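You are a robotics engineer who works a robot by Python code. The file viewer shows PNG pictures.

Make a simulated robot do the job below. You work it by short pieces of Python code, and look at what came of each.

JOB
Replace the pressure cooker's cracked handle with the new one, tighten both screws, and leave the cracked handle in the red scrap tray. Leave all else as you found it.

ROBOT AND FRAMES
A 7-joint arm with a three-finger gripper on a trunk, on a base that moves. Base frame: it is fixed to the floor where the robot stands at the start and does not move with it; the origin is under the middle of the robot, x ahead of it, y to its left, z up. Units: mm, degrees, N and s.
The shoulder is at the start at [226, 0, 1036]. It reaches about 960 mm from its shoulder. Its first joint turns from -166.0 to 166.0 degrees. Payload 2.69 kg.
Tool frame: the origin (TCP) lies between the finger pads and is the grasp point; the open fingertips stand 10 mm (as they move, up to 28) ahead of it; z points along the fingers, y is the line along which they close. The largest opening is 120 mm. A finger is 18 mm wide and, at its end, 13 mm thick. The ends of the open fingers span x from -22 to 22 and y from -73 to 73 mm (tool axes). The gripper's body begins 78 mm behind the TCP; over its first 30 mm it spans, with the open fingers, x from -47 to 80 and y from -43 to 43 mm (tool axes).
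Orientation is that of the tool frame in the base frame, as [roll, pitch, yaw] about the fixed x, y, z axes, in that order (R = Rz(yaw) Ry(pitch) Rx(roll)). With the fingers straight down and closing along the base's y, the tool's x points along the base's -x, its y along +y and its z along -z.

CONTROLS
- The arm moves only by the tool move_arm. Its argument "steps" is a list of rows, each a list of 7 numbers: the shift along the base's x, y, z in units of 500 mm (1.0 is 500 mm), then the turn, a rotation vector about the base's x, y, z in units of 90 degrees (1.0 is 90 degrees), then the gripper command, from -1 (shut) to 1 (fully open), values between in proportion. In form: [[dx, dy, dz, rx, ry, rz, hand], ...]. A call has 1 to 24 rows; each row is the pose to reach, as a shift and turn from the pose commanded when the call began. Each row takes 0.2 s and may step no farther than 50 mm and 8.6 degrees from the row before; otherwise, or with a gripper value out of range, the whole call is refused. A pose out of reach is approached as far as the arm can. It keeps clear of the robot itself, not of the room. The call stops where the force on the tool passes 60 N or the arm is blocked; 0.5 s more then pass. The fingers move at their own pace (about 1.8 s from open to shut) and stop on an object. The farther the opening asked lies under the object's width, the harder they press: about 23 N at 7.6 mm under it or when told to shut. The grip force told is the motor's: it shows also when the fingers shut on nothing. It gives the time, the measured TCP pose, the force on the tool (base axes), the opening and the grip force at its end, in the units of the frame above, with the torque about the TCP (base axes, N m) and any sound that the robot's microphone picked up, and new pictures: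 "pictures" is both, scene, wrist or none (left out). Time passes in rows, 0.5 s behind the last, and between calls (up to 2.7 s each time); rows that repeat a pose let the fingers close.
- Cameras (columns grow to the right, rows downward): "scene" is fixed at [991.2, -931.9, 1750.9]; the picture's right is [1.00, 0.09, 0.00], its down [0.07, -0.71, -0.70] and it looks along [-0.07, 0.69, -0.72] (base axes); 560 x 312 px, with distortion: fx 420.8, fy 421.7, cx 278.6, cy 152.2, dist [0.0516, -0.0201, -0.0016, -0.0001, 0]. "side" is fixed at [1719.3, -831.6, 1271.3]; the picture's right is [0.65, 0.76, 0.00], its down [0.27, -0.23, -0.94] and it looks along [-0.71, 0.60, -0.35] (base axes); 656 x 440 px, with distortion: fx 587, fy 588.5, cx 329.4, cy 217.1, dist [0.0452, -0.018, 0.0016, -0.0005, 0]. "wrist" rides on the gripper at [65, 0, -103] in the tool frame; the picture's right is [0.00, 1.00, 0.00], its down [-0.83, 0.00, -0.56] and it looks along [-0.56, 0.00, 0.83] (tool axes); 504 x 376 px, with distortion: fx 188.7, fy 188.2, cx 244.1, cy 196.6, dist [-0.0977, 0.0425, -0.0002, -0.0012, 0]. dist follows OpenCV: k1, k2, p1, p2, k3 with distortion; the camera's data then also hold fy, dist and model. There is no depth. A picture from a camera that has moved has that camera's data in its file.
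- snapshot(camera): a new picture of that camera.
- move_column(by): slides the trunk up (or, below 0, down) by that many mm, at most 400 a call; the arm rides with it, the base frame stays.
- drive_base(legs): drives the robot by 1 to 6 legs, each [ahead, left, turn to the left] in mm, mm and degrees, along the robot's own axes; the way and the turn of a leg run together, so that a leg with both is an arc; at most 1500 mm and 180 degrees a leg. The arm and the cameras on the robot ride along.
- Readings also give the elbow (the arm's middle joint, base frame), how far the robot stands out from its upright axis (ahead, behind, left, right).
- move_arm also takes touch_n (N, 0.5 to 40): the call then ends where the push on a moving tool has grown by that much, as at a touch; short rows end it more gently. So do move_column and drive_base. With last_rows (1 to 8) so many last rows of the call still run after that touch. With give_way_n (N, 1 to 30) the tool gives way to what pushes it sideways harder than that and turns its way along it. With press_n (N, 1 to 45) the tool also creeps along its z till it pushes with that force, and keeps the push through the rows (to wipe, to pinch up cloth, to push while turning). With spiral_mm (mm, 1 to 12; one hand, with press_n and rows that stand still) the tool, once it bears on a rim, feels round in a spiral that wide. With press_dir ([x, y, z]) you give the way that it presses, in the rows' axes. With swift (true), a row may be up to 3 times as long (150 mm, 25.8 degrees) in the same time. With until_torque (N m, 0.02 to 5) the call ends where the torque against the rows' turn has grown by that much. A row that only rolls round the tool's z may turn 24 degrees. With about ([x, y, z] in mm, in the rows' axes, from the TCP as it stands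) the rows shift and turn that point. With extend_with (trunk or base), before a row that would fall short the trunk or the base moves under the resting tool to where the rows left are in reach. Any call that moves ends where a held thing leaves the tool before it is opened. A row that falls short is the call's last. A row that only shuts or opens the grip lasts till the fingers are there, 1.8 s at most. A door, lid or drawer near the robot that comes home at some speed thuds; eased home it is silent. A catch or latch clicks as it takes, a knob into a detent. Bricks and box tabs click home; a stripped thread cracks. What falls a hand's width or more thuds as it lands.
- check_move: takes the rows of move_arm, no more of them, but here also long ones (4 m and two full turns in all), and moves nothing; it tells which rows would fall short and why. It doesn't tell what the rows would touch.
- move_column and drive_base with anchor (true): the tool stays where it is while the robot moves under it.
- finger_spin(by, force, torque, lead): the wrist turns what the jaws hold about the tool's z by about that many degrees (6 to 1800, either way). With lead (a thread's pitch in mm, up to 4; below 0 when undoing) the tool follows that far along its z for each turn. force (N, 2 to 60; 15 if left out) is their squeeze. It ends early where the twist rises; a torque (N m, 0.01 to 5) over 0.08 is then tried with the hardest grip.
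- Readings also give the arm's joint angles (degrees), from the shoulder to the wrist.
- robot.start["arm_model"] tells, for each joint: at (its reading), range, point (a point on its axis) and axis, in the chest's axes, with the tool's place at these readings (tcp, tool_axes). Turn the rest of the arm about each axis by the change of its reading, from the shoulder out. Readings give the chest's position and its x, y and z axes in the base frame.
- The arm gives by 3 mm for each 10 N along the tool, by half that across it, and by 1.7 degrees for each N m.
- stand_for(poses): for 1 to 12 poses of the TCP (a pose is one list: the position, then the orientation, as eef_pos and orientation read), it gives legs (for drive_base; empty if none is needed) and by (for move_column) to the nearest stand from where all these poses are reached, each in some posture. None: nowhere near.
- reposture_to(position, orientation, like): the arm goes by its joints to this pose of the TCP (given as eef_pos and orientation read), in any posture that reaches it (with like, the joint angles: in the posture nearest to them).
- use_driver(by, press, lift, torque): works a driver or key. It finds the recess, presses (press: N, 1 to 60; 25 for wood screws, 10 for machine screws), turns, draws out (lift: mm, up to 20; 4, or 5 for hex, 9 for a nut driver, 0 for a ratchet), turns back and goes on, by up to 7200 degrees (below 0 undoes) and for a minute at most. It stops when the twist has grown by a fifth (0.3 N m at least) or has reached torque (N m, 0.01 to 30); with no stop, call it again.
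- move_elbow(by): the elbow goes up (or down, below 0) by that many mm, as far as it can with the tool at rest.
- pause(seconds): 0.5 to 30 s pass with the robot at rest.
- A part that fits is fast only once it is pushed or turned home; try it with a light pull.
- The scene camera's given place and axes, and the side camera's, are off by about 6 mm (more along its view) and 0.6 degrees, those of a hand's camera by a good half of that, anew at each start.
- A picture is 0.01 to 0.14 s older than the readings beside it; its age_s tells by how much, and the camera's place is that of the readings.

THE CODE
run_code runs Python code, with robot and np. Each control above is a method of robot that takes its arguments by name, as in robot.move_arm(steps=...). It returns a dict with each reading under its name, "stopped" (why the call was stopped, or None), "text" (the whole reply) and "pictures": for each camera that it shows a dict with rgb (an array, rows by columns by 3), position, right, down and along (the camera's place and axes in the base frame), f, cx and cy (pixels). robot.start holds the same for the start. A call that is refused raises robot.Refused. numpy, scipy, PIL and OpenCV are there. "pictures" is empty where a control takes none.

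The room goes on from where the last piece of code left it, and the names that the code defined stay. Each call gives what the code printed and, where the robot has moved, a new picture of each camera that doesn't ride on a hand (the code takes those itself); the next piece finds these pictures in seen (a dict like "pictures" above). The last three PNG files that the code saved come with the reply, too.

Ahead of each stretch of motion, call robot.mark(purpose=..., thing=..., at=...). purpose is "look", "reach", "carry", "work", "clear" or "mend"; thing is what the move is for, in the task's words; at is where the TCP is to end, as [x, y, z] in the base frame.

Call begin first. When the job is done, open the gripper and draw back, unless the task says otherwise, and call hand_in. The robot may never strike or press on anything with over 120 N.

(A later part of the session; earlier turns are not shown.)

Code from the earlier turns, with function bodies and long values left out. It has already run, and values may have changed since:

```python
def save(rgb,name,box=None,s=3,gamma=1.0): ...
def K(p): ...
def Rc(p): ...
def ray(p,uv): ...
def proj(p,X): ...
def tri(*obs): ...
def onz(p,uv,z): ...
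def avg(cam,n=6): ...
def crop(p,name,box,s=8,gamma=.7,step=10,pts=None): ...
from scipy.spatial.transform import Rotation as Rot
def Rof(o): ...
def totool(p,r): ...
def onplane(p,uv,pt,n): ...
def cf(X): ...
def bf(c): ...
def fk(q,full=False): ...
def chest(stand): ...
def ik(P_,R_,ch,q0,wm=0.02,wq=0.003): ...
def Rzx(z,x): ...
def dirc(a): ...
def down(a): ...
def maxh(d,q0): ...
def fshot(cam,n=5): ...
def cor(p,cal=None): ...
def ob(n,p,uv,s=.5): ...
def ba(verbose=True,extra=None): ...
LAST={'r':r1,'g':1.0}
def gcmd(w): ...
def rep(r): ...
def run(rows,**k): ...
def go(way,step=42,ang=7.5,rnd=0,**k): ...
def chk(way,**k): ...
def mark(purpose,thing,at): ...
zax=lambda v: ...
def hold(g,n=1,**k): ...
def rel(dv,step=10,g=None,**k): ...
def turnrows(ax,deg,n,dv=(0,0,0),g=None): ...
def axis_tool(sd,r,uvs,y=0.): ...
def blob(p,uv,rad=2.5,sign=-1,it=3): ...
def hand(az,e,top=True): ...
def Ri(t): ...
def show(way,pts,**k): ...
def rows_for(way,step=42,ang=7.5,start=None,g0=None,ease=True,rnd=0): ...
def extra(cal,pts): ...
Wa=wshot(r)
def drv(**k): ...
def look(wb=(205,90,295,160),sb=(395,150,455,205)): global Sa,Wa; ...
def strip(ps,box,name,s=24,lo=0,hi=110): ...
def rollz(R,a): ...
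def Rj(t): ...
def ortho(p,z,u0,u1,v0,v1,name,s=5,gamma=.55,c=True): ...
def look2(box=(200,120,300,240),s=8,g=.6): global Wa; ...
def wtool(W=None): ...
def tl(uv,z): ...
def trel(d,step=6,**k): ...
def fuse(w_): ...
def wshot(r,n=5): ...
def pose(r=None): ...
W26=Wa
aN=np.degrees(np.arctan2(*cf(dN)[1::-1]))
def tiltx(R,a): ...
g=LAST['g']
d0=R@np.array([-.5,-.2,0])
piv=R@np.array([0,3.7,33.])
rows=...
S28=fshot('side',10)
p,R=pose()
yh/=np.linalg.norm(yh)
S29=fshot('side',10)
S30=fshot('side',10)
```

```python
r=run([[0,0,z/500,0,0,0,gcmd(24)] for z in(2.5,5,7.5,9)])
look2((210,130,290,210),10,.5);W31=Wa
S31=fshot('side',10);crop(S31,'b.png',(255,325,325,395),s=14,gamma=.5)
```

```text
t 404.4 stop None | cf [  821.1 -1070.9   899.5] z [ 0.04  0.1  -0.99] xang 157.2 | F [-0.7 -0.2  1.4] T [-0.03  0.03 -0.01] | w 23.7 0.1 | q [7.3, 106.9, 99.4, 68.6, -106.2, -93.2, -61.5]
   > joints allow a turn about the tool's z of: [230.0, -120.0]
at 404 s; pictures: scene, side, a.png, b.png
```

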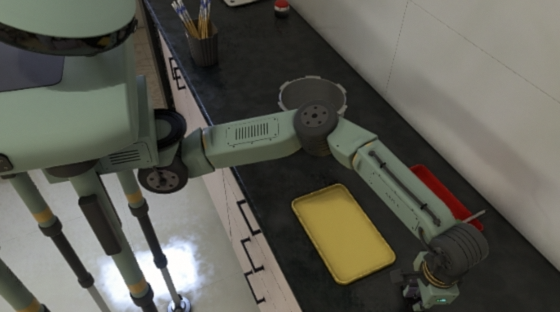

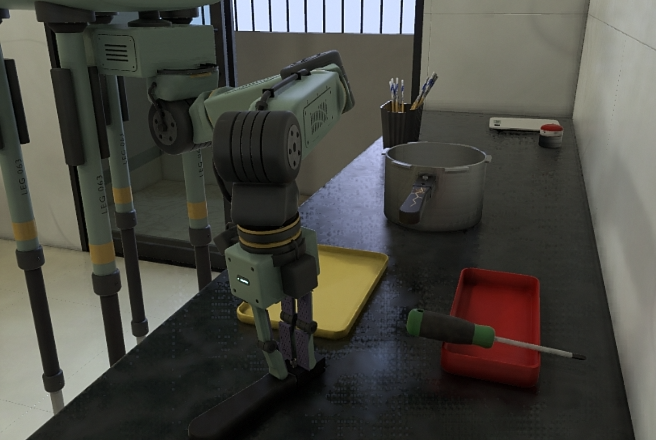

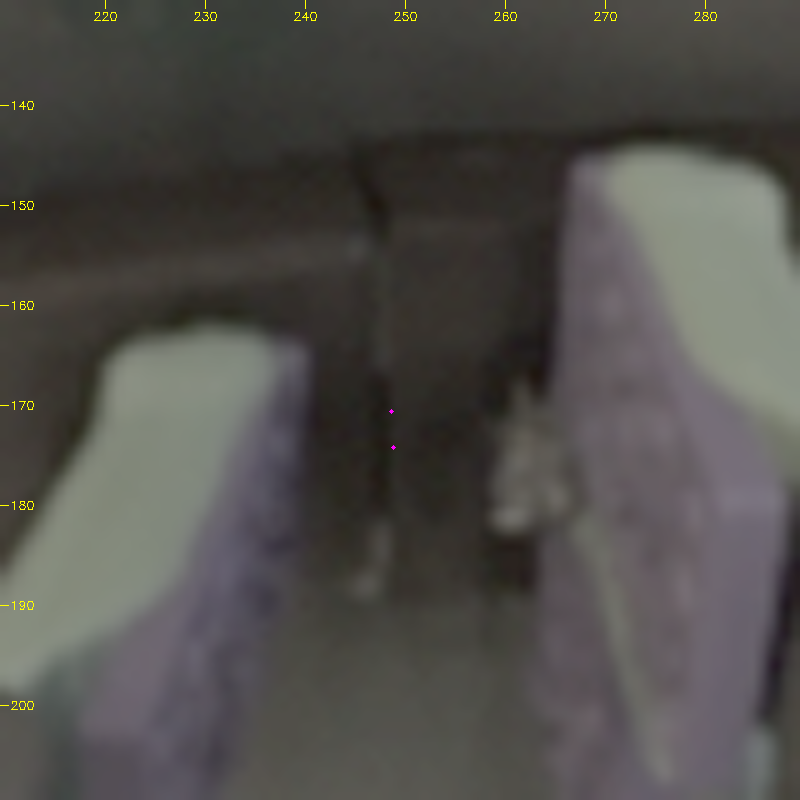

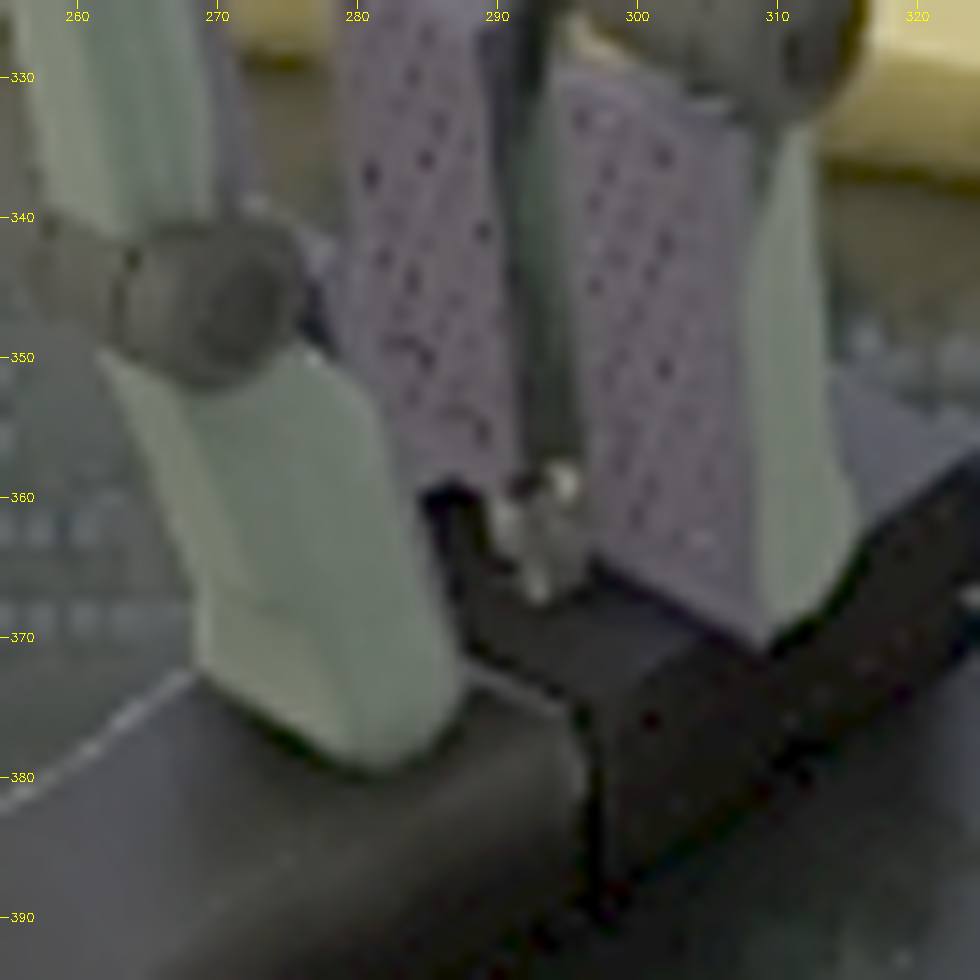

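```python
p,R=pose();g=gcmd(24)
Rn=down(aN+90)@Rot.from_rotvec(np.radians([2,6,0])).as_matrix()
rv=np.degrees(Rot.from_matrix(Rn@R.T).as_rotvec());print(rv,'low side x',cf(Rn[:,0]))
piv=R@np.array([0,10.5,28.])
mark('mend','screws',p)
rows=[list(([0,0,z]-yh*y)/500)+list(rv*t/90)+[g] for z,y,t in[(1,0,.3),(1.5,.8,.65),(1.5,1.8,1),(1.5,2.5,1),(0,2.5,1),(-1.5,2.5,1),(-3,2.5,1)]]
r=run(rows,about=[float(x) for x in piv],touch_n=3)
look2((220,130,300,210),10,.5);W32=Wa
S32=fshot('side',10);crop(S32,'b.png',(265,325,335,395),s=14,gamma=.5)
```

```text
[-9.01  4.89  0.31] low side x [-0.92  0.39  0.1 ]
t 406.5 stop stopped in row 7: the force on the tool changed by as much as was asked; the commanded pose now lies on the row's line, as far along as the tool got | cf [  823.8 -1072.7   900.4] z [-0.11  0.01 -0.99] xang 157.2 | F [ 0.1 -0.2  0.2] T [-0.03 -0.01 -0.02] | w 23.7 0.0 | q [4.6, 103.6, 94.9, 65.6, -110.5, -92.8, -57.4]
   > joints allow a turn about the tool's z of: [230.0, -120.0]
   > stopped in row 7: the force on the tool changed by as much as was asked; the commanded pose now lies on the row's line, as far along as the tool got
at 407 s; pictures: scene, side, a.png, b.png
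```

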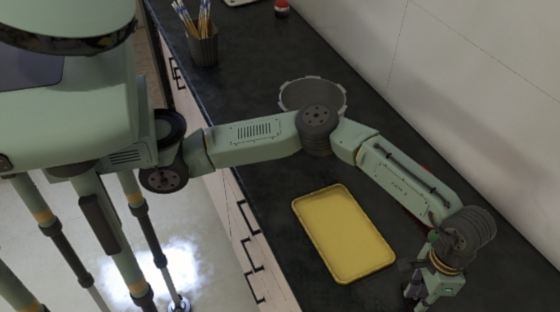

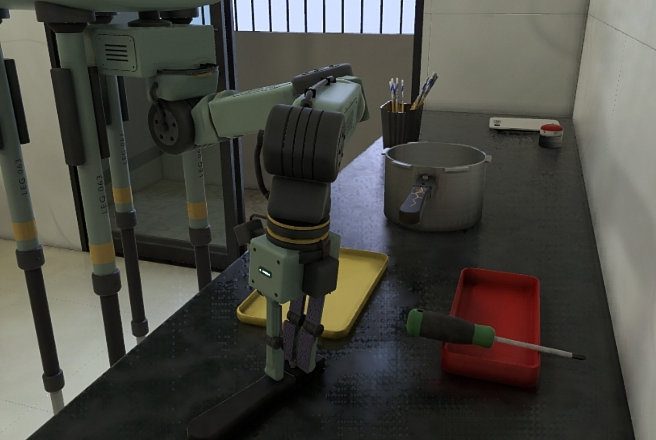

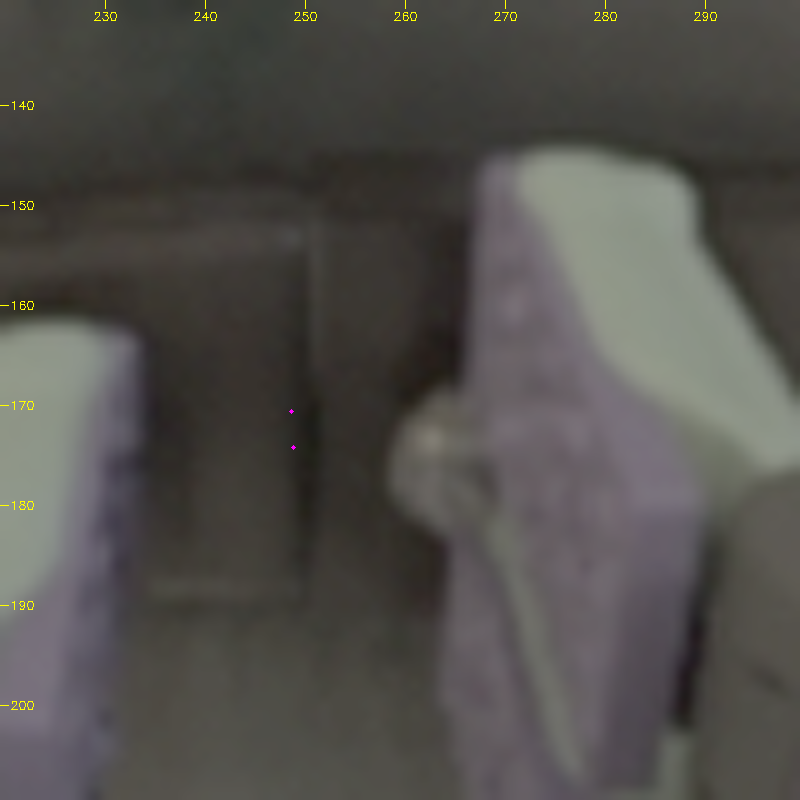

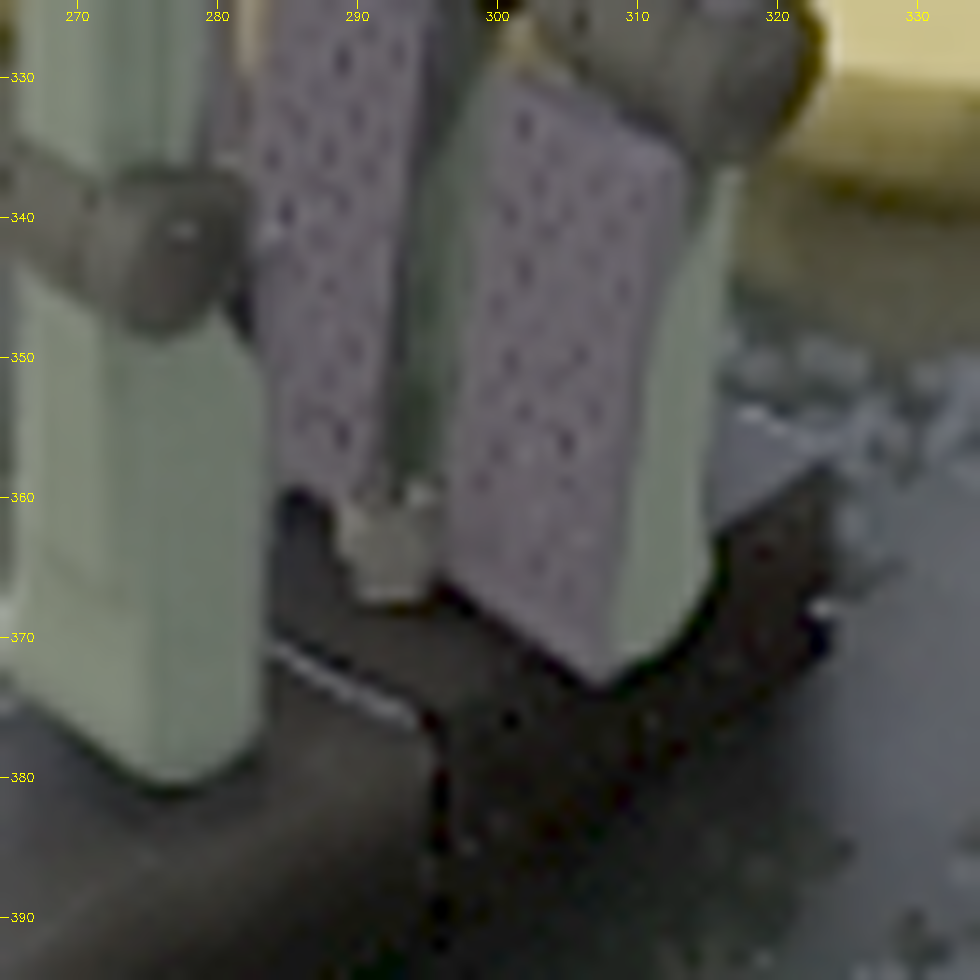

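```python
r=run([[0,0,-z/500,0,0,0,g] for z in(3,6,8)]+[list((yh*y+[0,0,-8])/500)+[0,0,0,g] for y in(2,4,6,7)])
look2((220,130,300,210),10,.5);W33=Wa
S33=fshot('side',10);crop(S33,'b.png',(265,325,335,395),s=14,gamma=.5)
```

```text
t 408.1 stop None | cf [  825.6 -1067.1   898.1] z [-0.1   0.01 -0.99] xang 157.3 | F [ 0.3  1.  11.1] T [ 0.02 -0.13  0.  ] | w 24.8 0.8 | q [3.4, 103.3, 94.7, 67.0, -109.9, -92.5, -57.6]
   > joints allow a turn about the tool's z of: [230.0, -120.0]
at 408 s; pictures: scene, side, a.png, b.png
```

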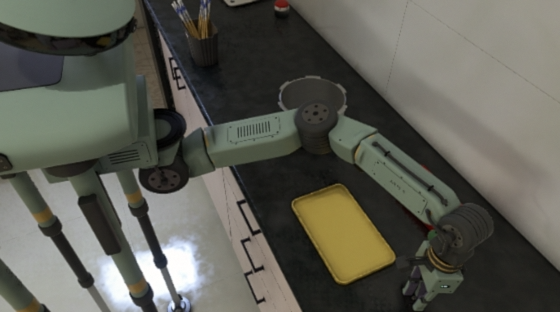

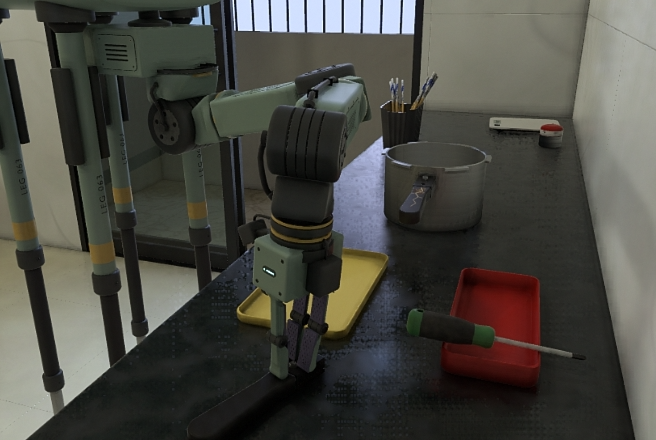

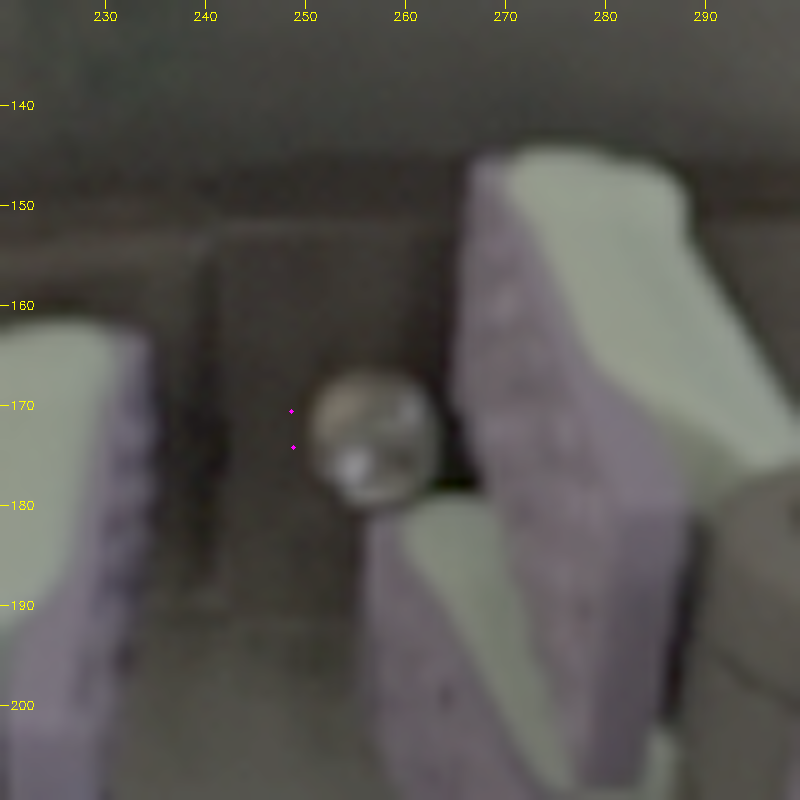

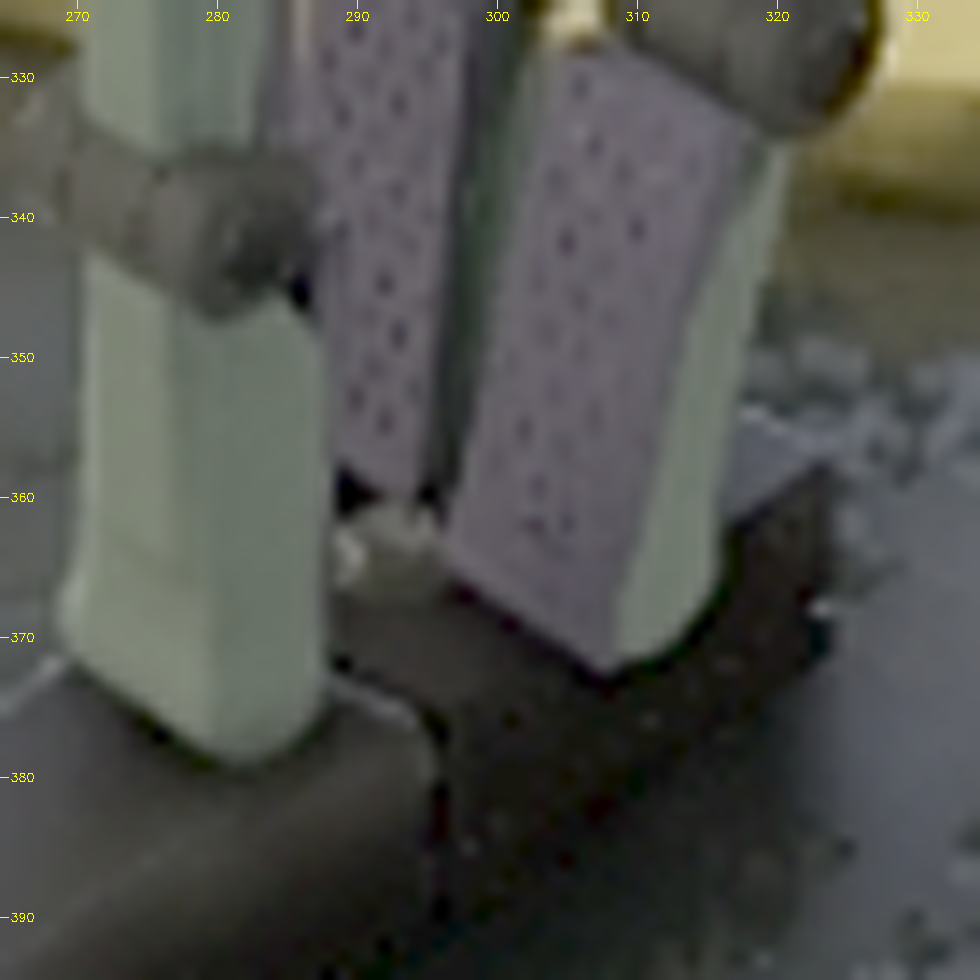

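```python
p,R=pose()
S1=onz(cor(W26),(238.8,149.6),966.8);print(cf(S1))
RK=down(78);OX=6.5
tg=S1-RK[:,0]*OX+[0,0,34]
mark('clear','screws',p+[0,0,30])
r=run([[0,0,z/500,0,0,0,g] for z in(4,8,12,18,30)])
Wn=wshot(r);crop(Wn,'c.png',(180,100,330,240),s=6,gamma=.5)
p,R=pose()
mark('reach','screws',tg-[0,0,11])
way=[(bf((845,-950,1000)),down(135),gcmd(15.5)),(tg+bf((-3,-60,22)),down(86),None),(tg,RK,None)]
r=go(way,rnd=1)
look2((210,120,290,210),10,.5)
```

```text
[ 886.9  -590.15  966.8 ]
t 409.5 stop None | cf [  826.1 -1066.6   923.5] z [-0.11  0.01 -0.99] xang 157.2 | F [-0.3  0.1  0.8] T [-0.   -0.02 -0.03] | w 23.5 0.2 | q [3.9, 104.6, 92.8, 65.1, -110.6, -95.2, -57.1]
   > joints allow a turn about the tool's z of: [230.0, -120.0]
t 412.5 stop None | cf [ 887.1 -594.2 1002.1] z [-0. -0. -1.] xang 77.8 | F [ 0.1 -0.3 -0.2] T [-0.02  0.    0.  ] | w 15.6 0.0 | q [-65.2, 105.1, 72.0, 102.4, -109.2, -103.4, 50.2]
   > joints allow a turn about the tool's z of: [120.0, -130.0]
at 412 s; pictures: scene, side, c.png, a.png
```

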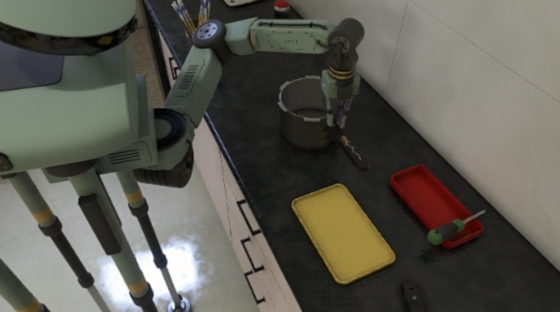

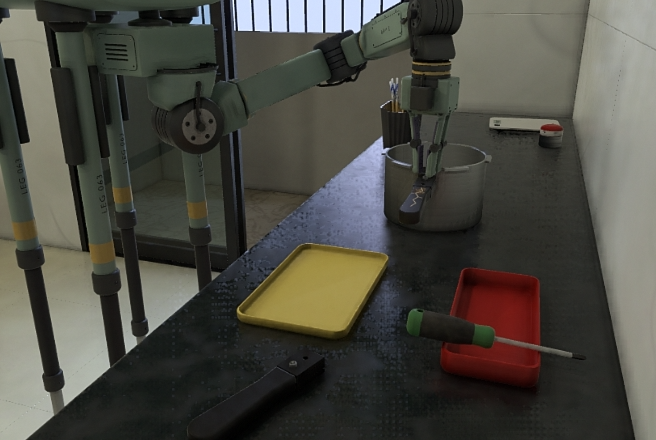

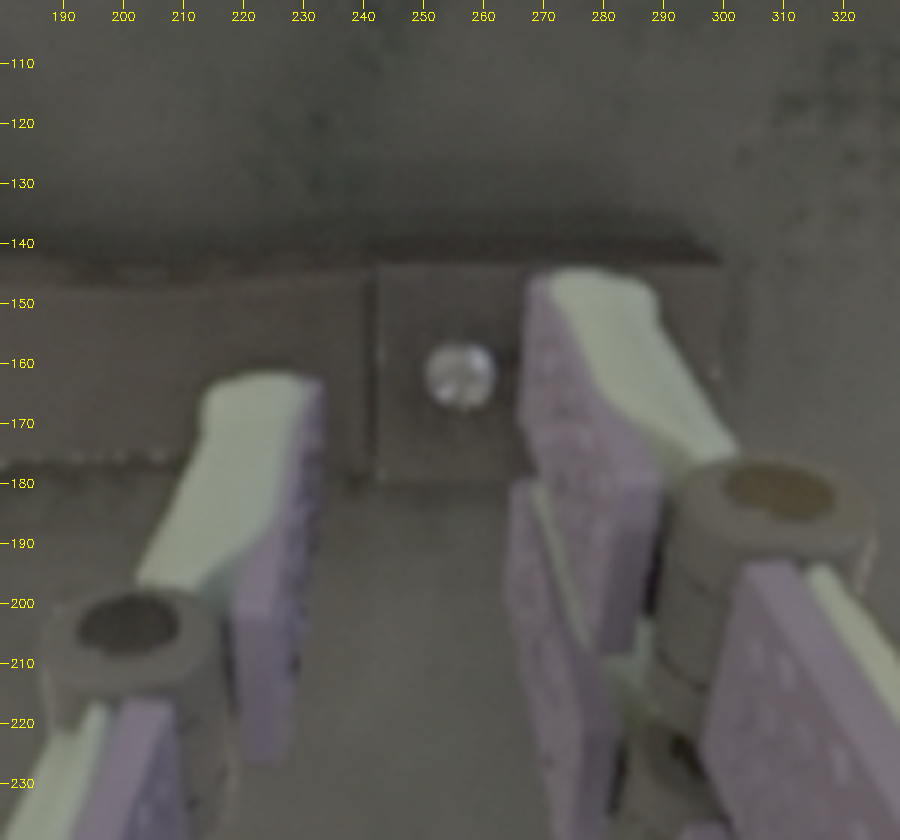

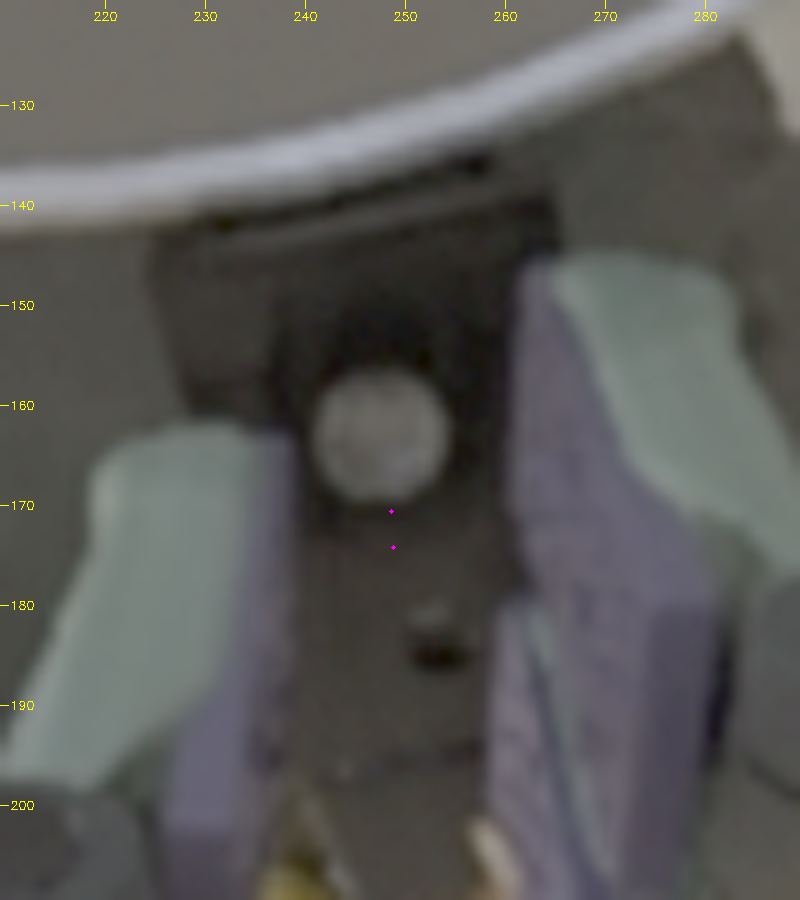

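```python
p,R=pose();h=p[2]-966.8;t=tl((247.6,163),h);print(cf(p),t)
r=trel((t[0]-OX,t[1],p[2]-989.5),step=4,touch_n=3)
look2((220,135,280,195),14,.5);Wp=Wa
print(tl(blob(Wa,(249.5,168),7,sign=1),pose()[0][2]-966.8))
```

```text
[ 886.49 -594.71 1001.89] [ 5.4  -0.88 35.09]
t 413.6 stop None | cf [ 884.2 -597.   988.3] z [ 0. -0. -1.] xang 77.8 | F [-0.6  0.4  1.5] T [0.02 0.03 0.  ] | w 15.6 0.1 | q [-65.4, 103.9, 72.9, 104.0, -108.1, -102.5, 49.3]
   > joints allow a turn about the tool's z of: [120.0, -140.0]
[ 8.04  0.07 21.55]
at 414 s; pictures: scene, side, a.png
```

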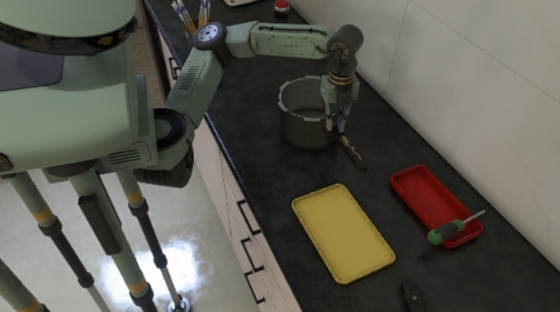

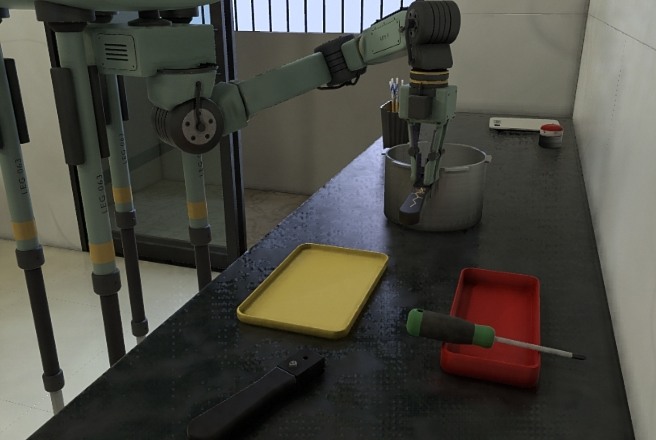

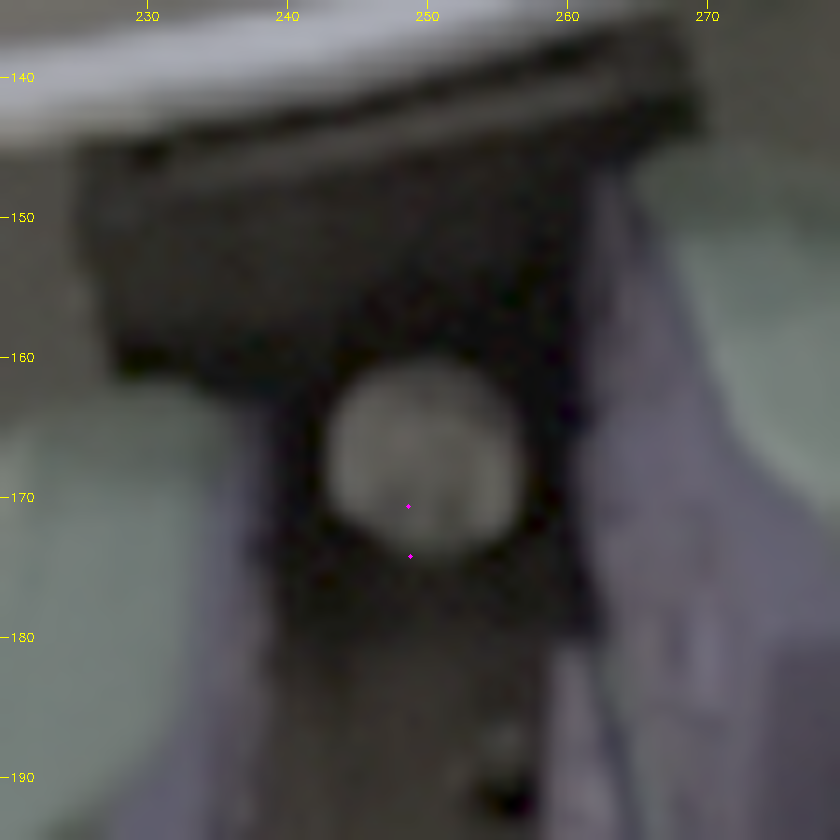

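```python
p,R=pose();d=R@np.array([1.5,0,-.4]);g=LAST['g']
r=run([list(d/500)+[0,0,0,g]]*2+[list(d/500)+[0,0,0,gcmd(5)]]*2)
look2((220,135,280,195),14,.5);Wq=Wa
strip([Wp,Wq],(232,150,268,186),'a.png',s=18,hi=70)
```

```text
t 414.8 stop None | cf [ 884.5 -595.6  988.4] z [ 0. -0. -1.] xang 77.8 | F [ 0.1 -0.8 -0.2] T [ 0.02 -0.03  0.05] | w 9.2 14.2 | q [-65.5, 103.8, 72.9, 103.8, -108.0, -102.6, 49.6]
   > mean force: [0.35, -0.03, 0.2]
   > joints allow a turn about the tool's z of: [120.0, -140.0]
at 415 s; pictures: scene, side, a.png
```

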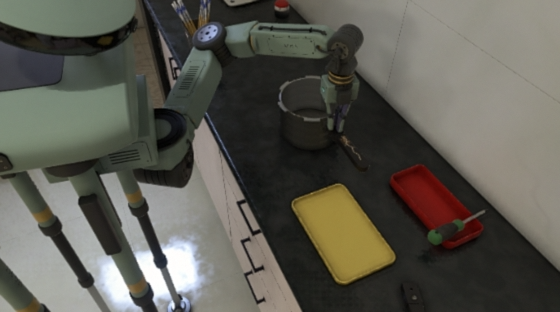

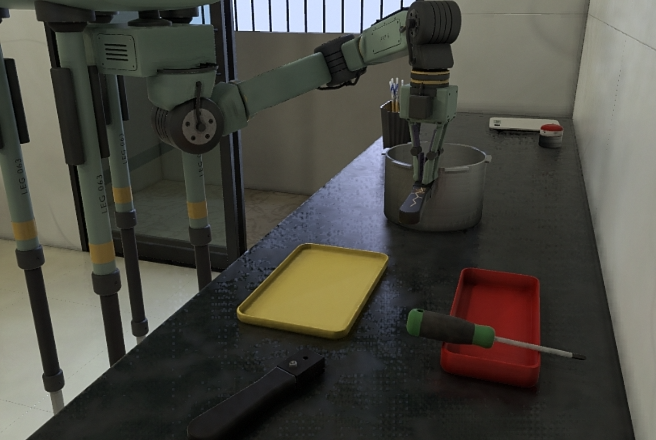

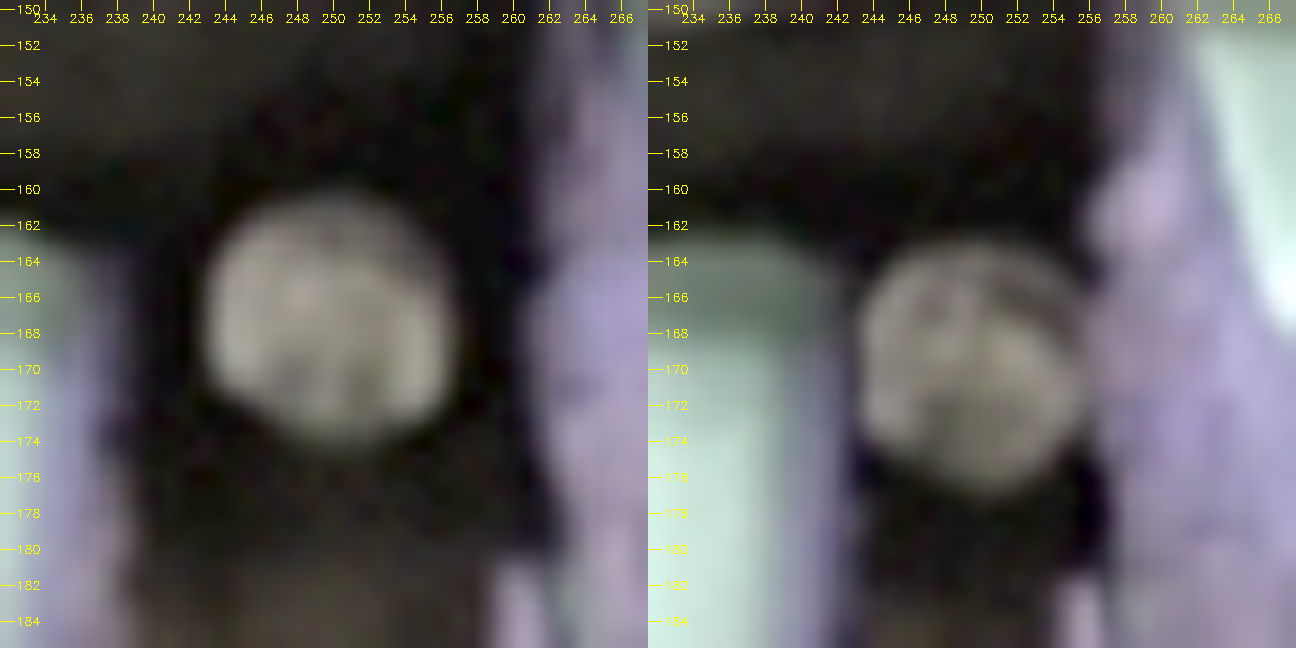

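```python
mark('work','screws',pose()[0]+[0,0,22])
r=rel([0,0,20],step=5,touch_n=5)
look2((220,135,280,195),14,.5);Wr=Wa
Sx=fshot('side',8);SCx=fshot('scene',8)
h1s=blob(Sx,(305.7,358.2),3);h1c=blob(SCx,(411,289.5),2);print(h1s,h1c)
H1=onz(cor(Sx),h1s,869.4);H2=onz(cor(Wn),(256.1,162),872);H2[2]=869.4;print(cf(H1),cf(H2),cf(tri((cor(Sx),h1s),(cor(SCx),h1c))[0]),np.linalg.norm(H1-H2))
crop(Sx,'b.png',(270,340,335,395),s=12,gamma=.5)
```

```text
t 416.0 stop None | cf [ 885.5 -594.3 1008.9] z [ 0. -0. -1.] xang 77.8 | F [ 0.8  0.1 -0.1] T [-0.01 -0.04  0.01] | w 9.2 15.6 | q [-65.1, 105.0, 71.0, 102.3, -109.4, -104.5, 49.8]
   > joints allow a turn about the tool's z of: [120.0, -120.0]
(np.float64(305.13), np.float64(357.41)) (np.float64(410.97), np.float64(288.55))
[  832.01 -1042.27   869.4 ] [  823.82 -1060.43   869.4 ] [  832.13 -1042.46   869.6 ] 19.921847303902275
at 416 s; pictures: scene, side, a.png, b.png
```

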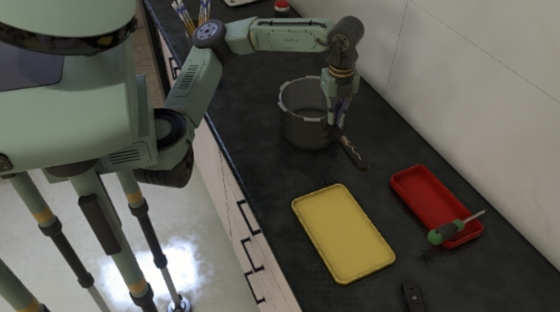

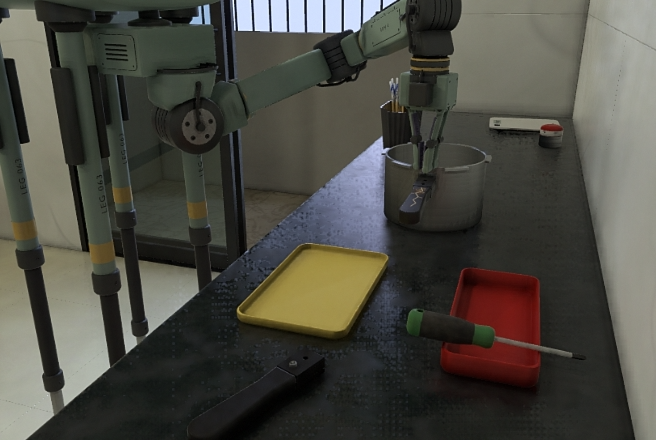

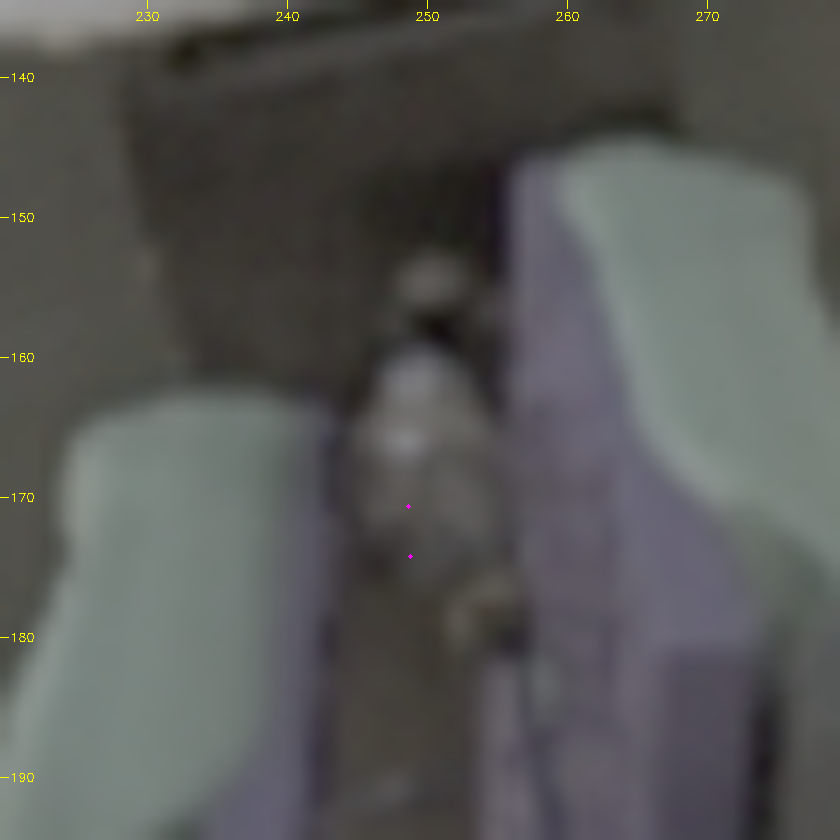

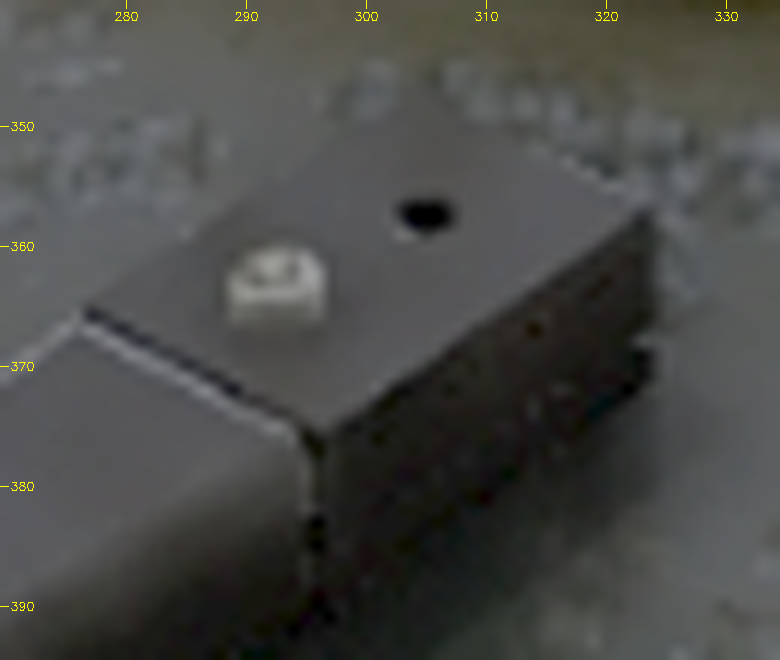

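```python
p,R=pose();RN=down(75);TIP=np.array([6.2,0,35.5])
tg=H1+[0,0,9]-RN@TIP
mark('carry','screws',tg-[0,0,15])
way=[(p+bf((0,-8,8)),None,None),(bf((870,-780,1012)),None,None),(tg+bf((3,30,25)),RN,None),(tg,RN,None)]
r=go(way,rnd=1)
look2((225,135,275,190),16,.5);Ws=Wa
Sx=fshot('side',10);crop(Sx,'b.png',(280,330,330,375),s=16,gamma=.5)
```

```text
t 419.2 stop None | cf [  830.7 -1048.4   913. ] z [ 0.    0.01 -1.  ] xang 74.9 | F [-0.2  0.3 -0.2] T [ 0.    0.02 -0.03] | w 9.2 16.4 | q [-0.7, 104.3, 91.6, 74.8, -104.1, -92.6, 20.8]
   > joints allow a turn about the tool's z of: [150.0, -200.0]
at 419 s; pictures: scene, side, a.png, b.png
```

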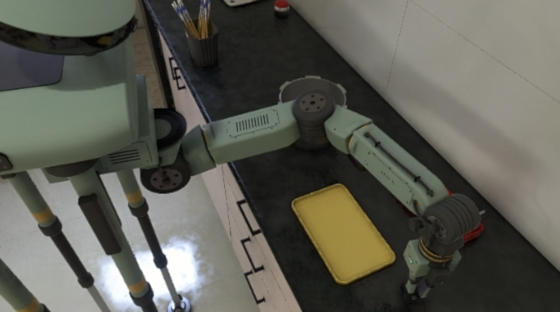

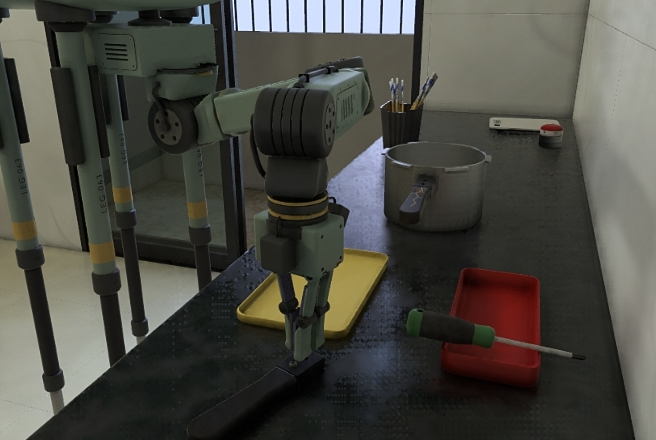

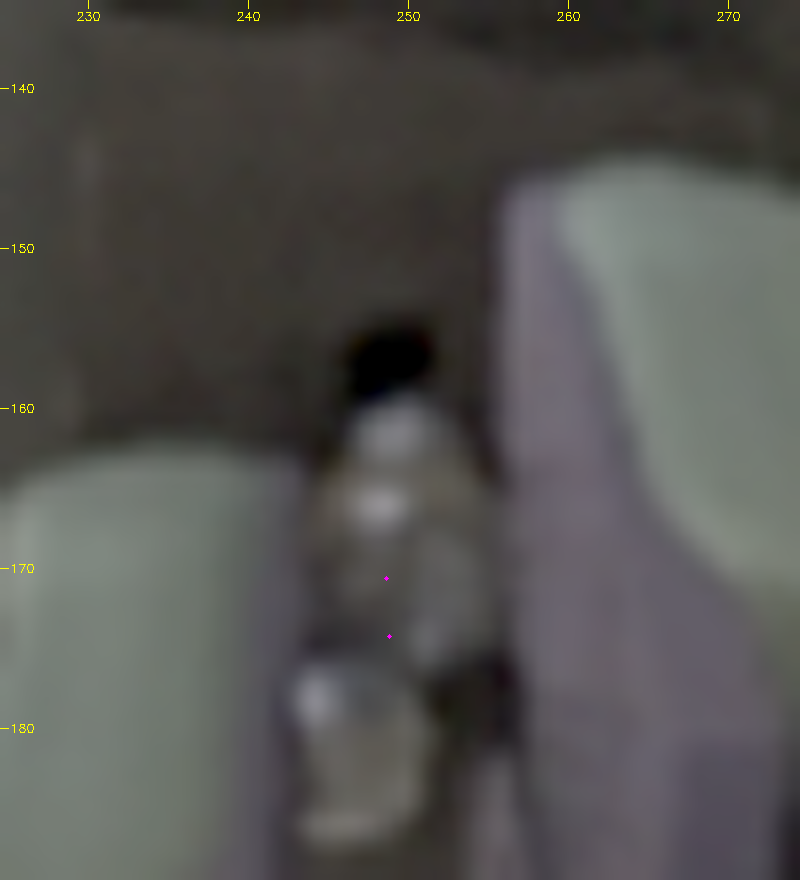

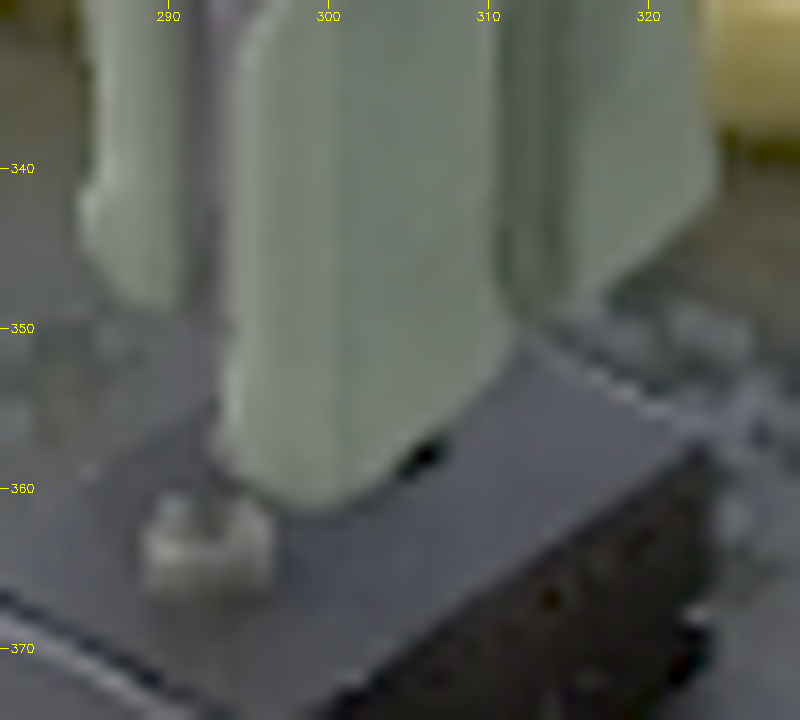

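```python
p,R=pose();h=p[2]-869.4
print('earlier',tl((252.7,161.6),45.8)-tl((253.3,166.4),36.2))
eh,et=tl((248.9,154.8),h),tl((249.1,159),35.3);print(eh,et,eh-et,h)
d=eh-et;dx=R@np.array([d[0]-.3,d[1],0]);g=LAST['g'];dz=h-35.3
rows=[list((dx+[0,0,-z])/500)+[0,0,0,g] for z in(dz*.45,dz-1,dz+1.5,dz+4,dz+6)]
r=run(rows,touch_n=2.5)
look2((225,135,275,190),16,.5)
```

```text
earlier [-0.14 -0.08  9.6 ]
[ 8.72  0.22 43.44] [ 8.56  0.19 35.3 ] [0.16 0.03 8.14] 43.44408607442324
t 420.4 stop stopped in row 4: the force on the tool changed by as much as was asked; the commanded pose now lies on the row's line, as far along as the tool got | cf [  830.7 -1048.7   907.2] z [ 0.    0.01 -1.  ] xang 75.0 | F [-0.4  0.6 -0.7] T [0.04 0.03 0.  ] | w 9.2 16.6 | q [-0.8, 103.6, 91.6, 75.0, -103.5, -92.3, 20.7]
   > joints allow a turn about the tool's z of: [150.0, -200.0]
   > stopped in row 4: the force on the tool changed by as much as was asked; the commanded pose now lies on the row's line, as far along as the tool got
at 420 s; pictures: scene, side, a.png
```

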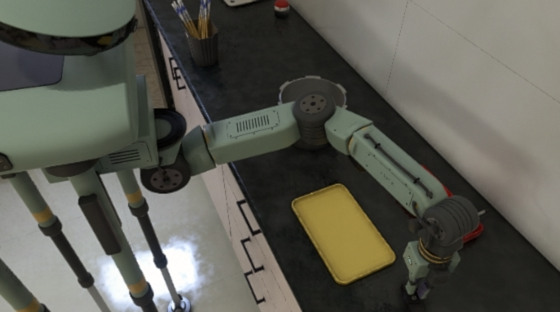

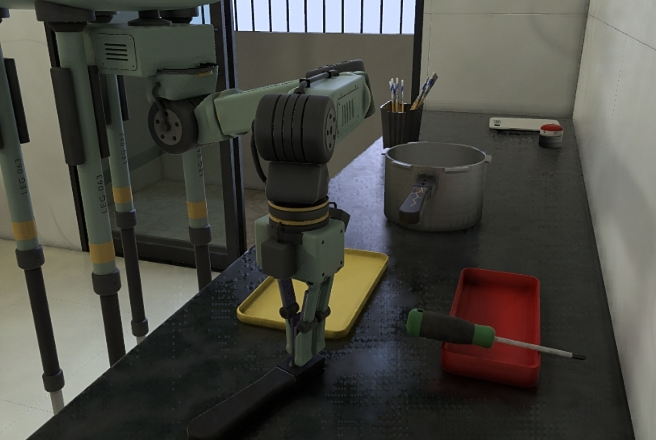

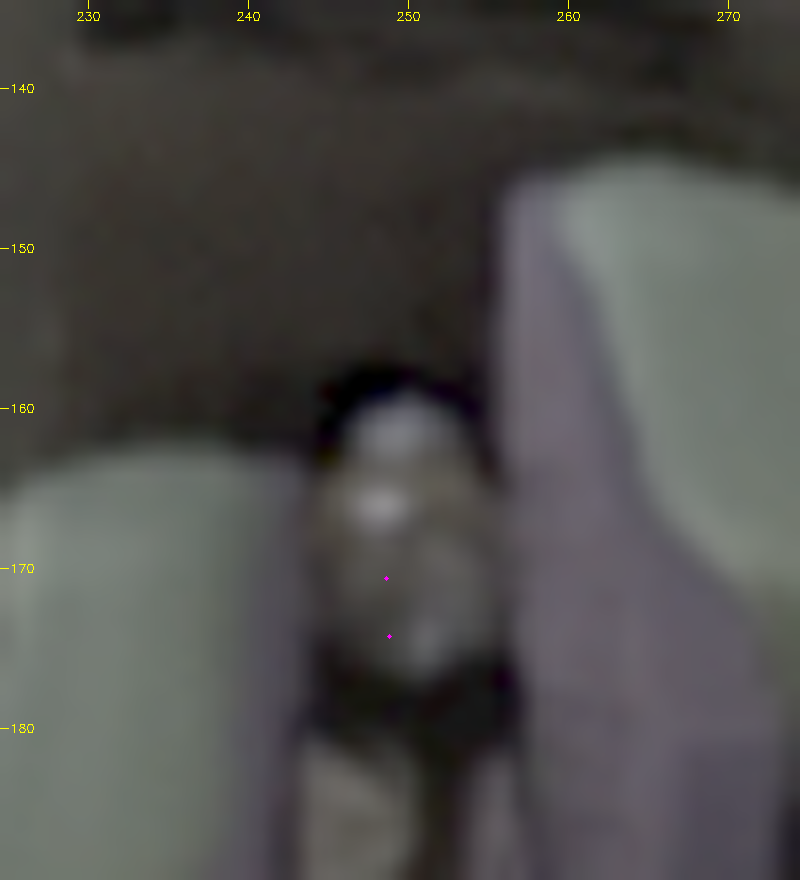

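```python
import inspect
print(LAST['r']['text'])
look2((215,120,285,200),s=12)
Sa=fshot('side');Ca=fshot('scene')
p,R=pose();print(cf(p),R.round(3))
uv=proj(cor(Sa),[p])[0];print(uv)
crop(Sa,'b.png',(int(uv[0])-30,int(uv[1])-15,int(uv[0])+30,int(uv[1])+35),s=16)
save(Wa['rgb'],'c.png',s=2,gamma=.7)
```

```text
t: 420.4
eef_pos: [1248.8, -479.8, 907.2]
orientation: [179.9, -0.3, 105.6]
ft_force: [-0.6, 0.3, -0.7]
wrist_torque: [0.02, 0.05, 0.0]
grip_width: 9.2
grip_force: 16.6
joint angles: [-0.8, 103.6, 91.6, 75.0, -103.5, -92.3, 20.7]
elbow: [1010.3, -206.7, 1118.6]
joints allow a turn about the tool's z of: [150.0, -200.0]
trunk travel left (down, up): [-615.0, -2.0]
robot x, y, heading: [457.6, -387.1, 20.4]
stands out: [752.0, 306.0, 306.0, 415.0]
chest position: [577.5, -339.9, 1038.6]
chest axes: [[0.9367, 0.3502, 0.0001], [-0.3502, 0.9367, 0.0], [-0.0001, 0.0, 1.0]]
stopped in row 4: the force on the tool changed by as much as was asked; the commanded pose now lies on the row's line, as far along as the tool got
[  830.5  -1049.1    907.84] [[-0.27  0.96 -0.  ]
 [ 0.96  0.27  0.01]
 [ 0.01  0.   -1.  ]]
[301.22 331.57]
at 420 s; pictures: a.png, b.png, c.png
```

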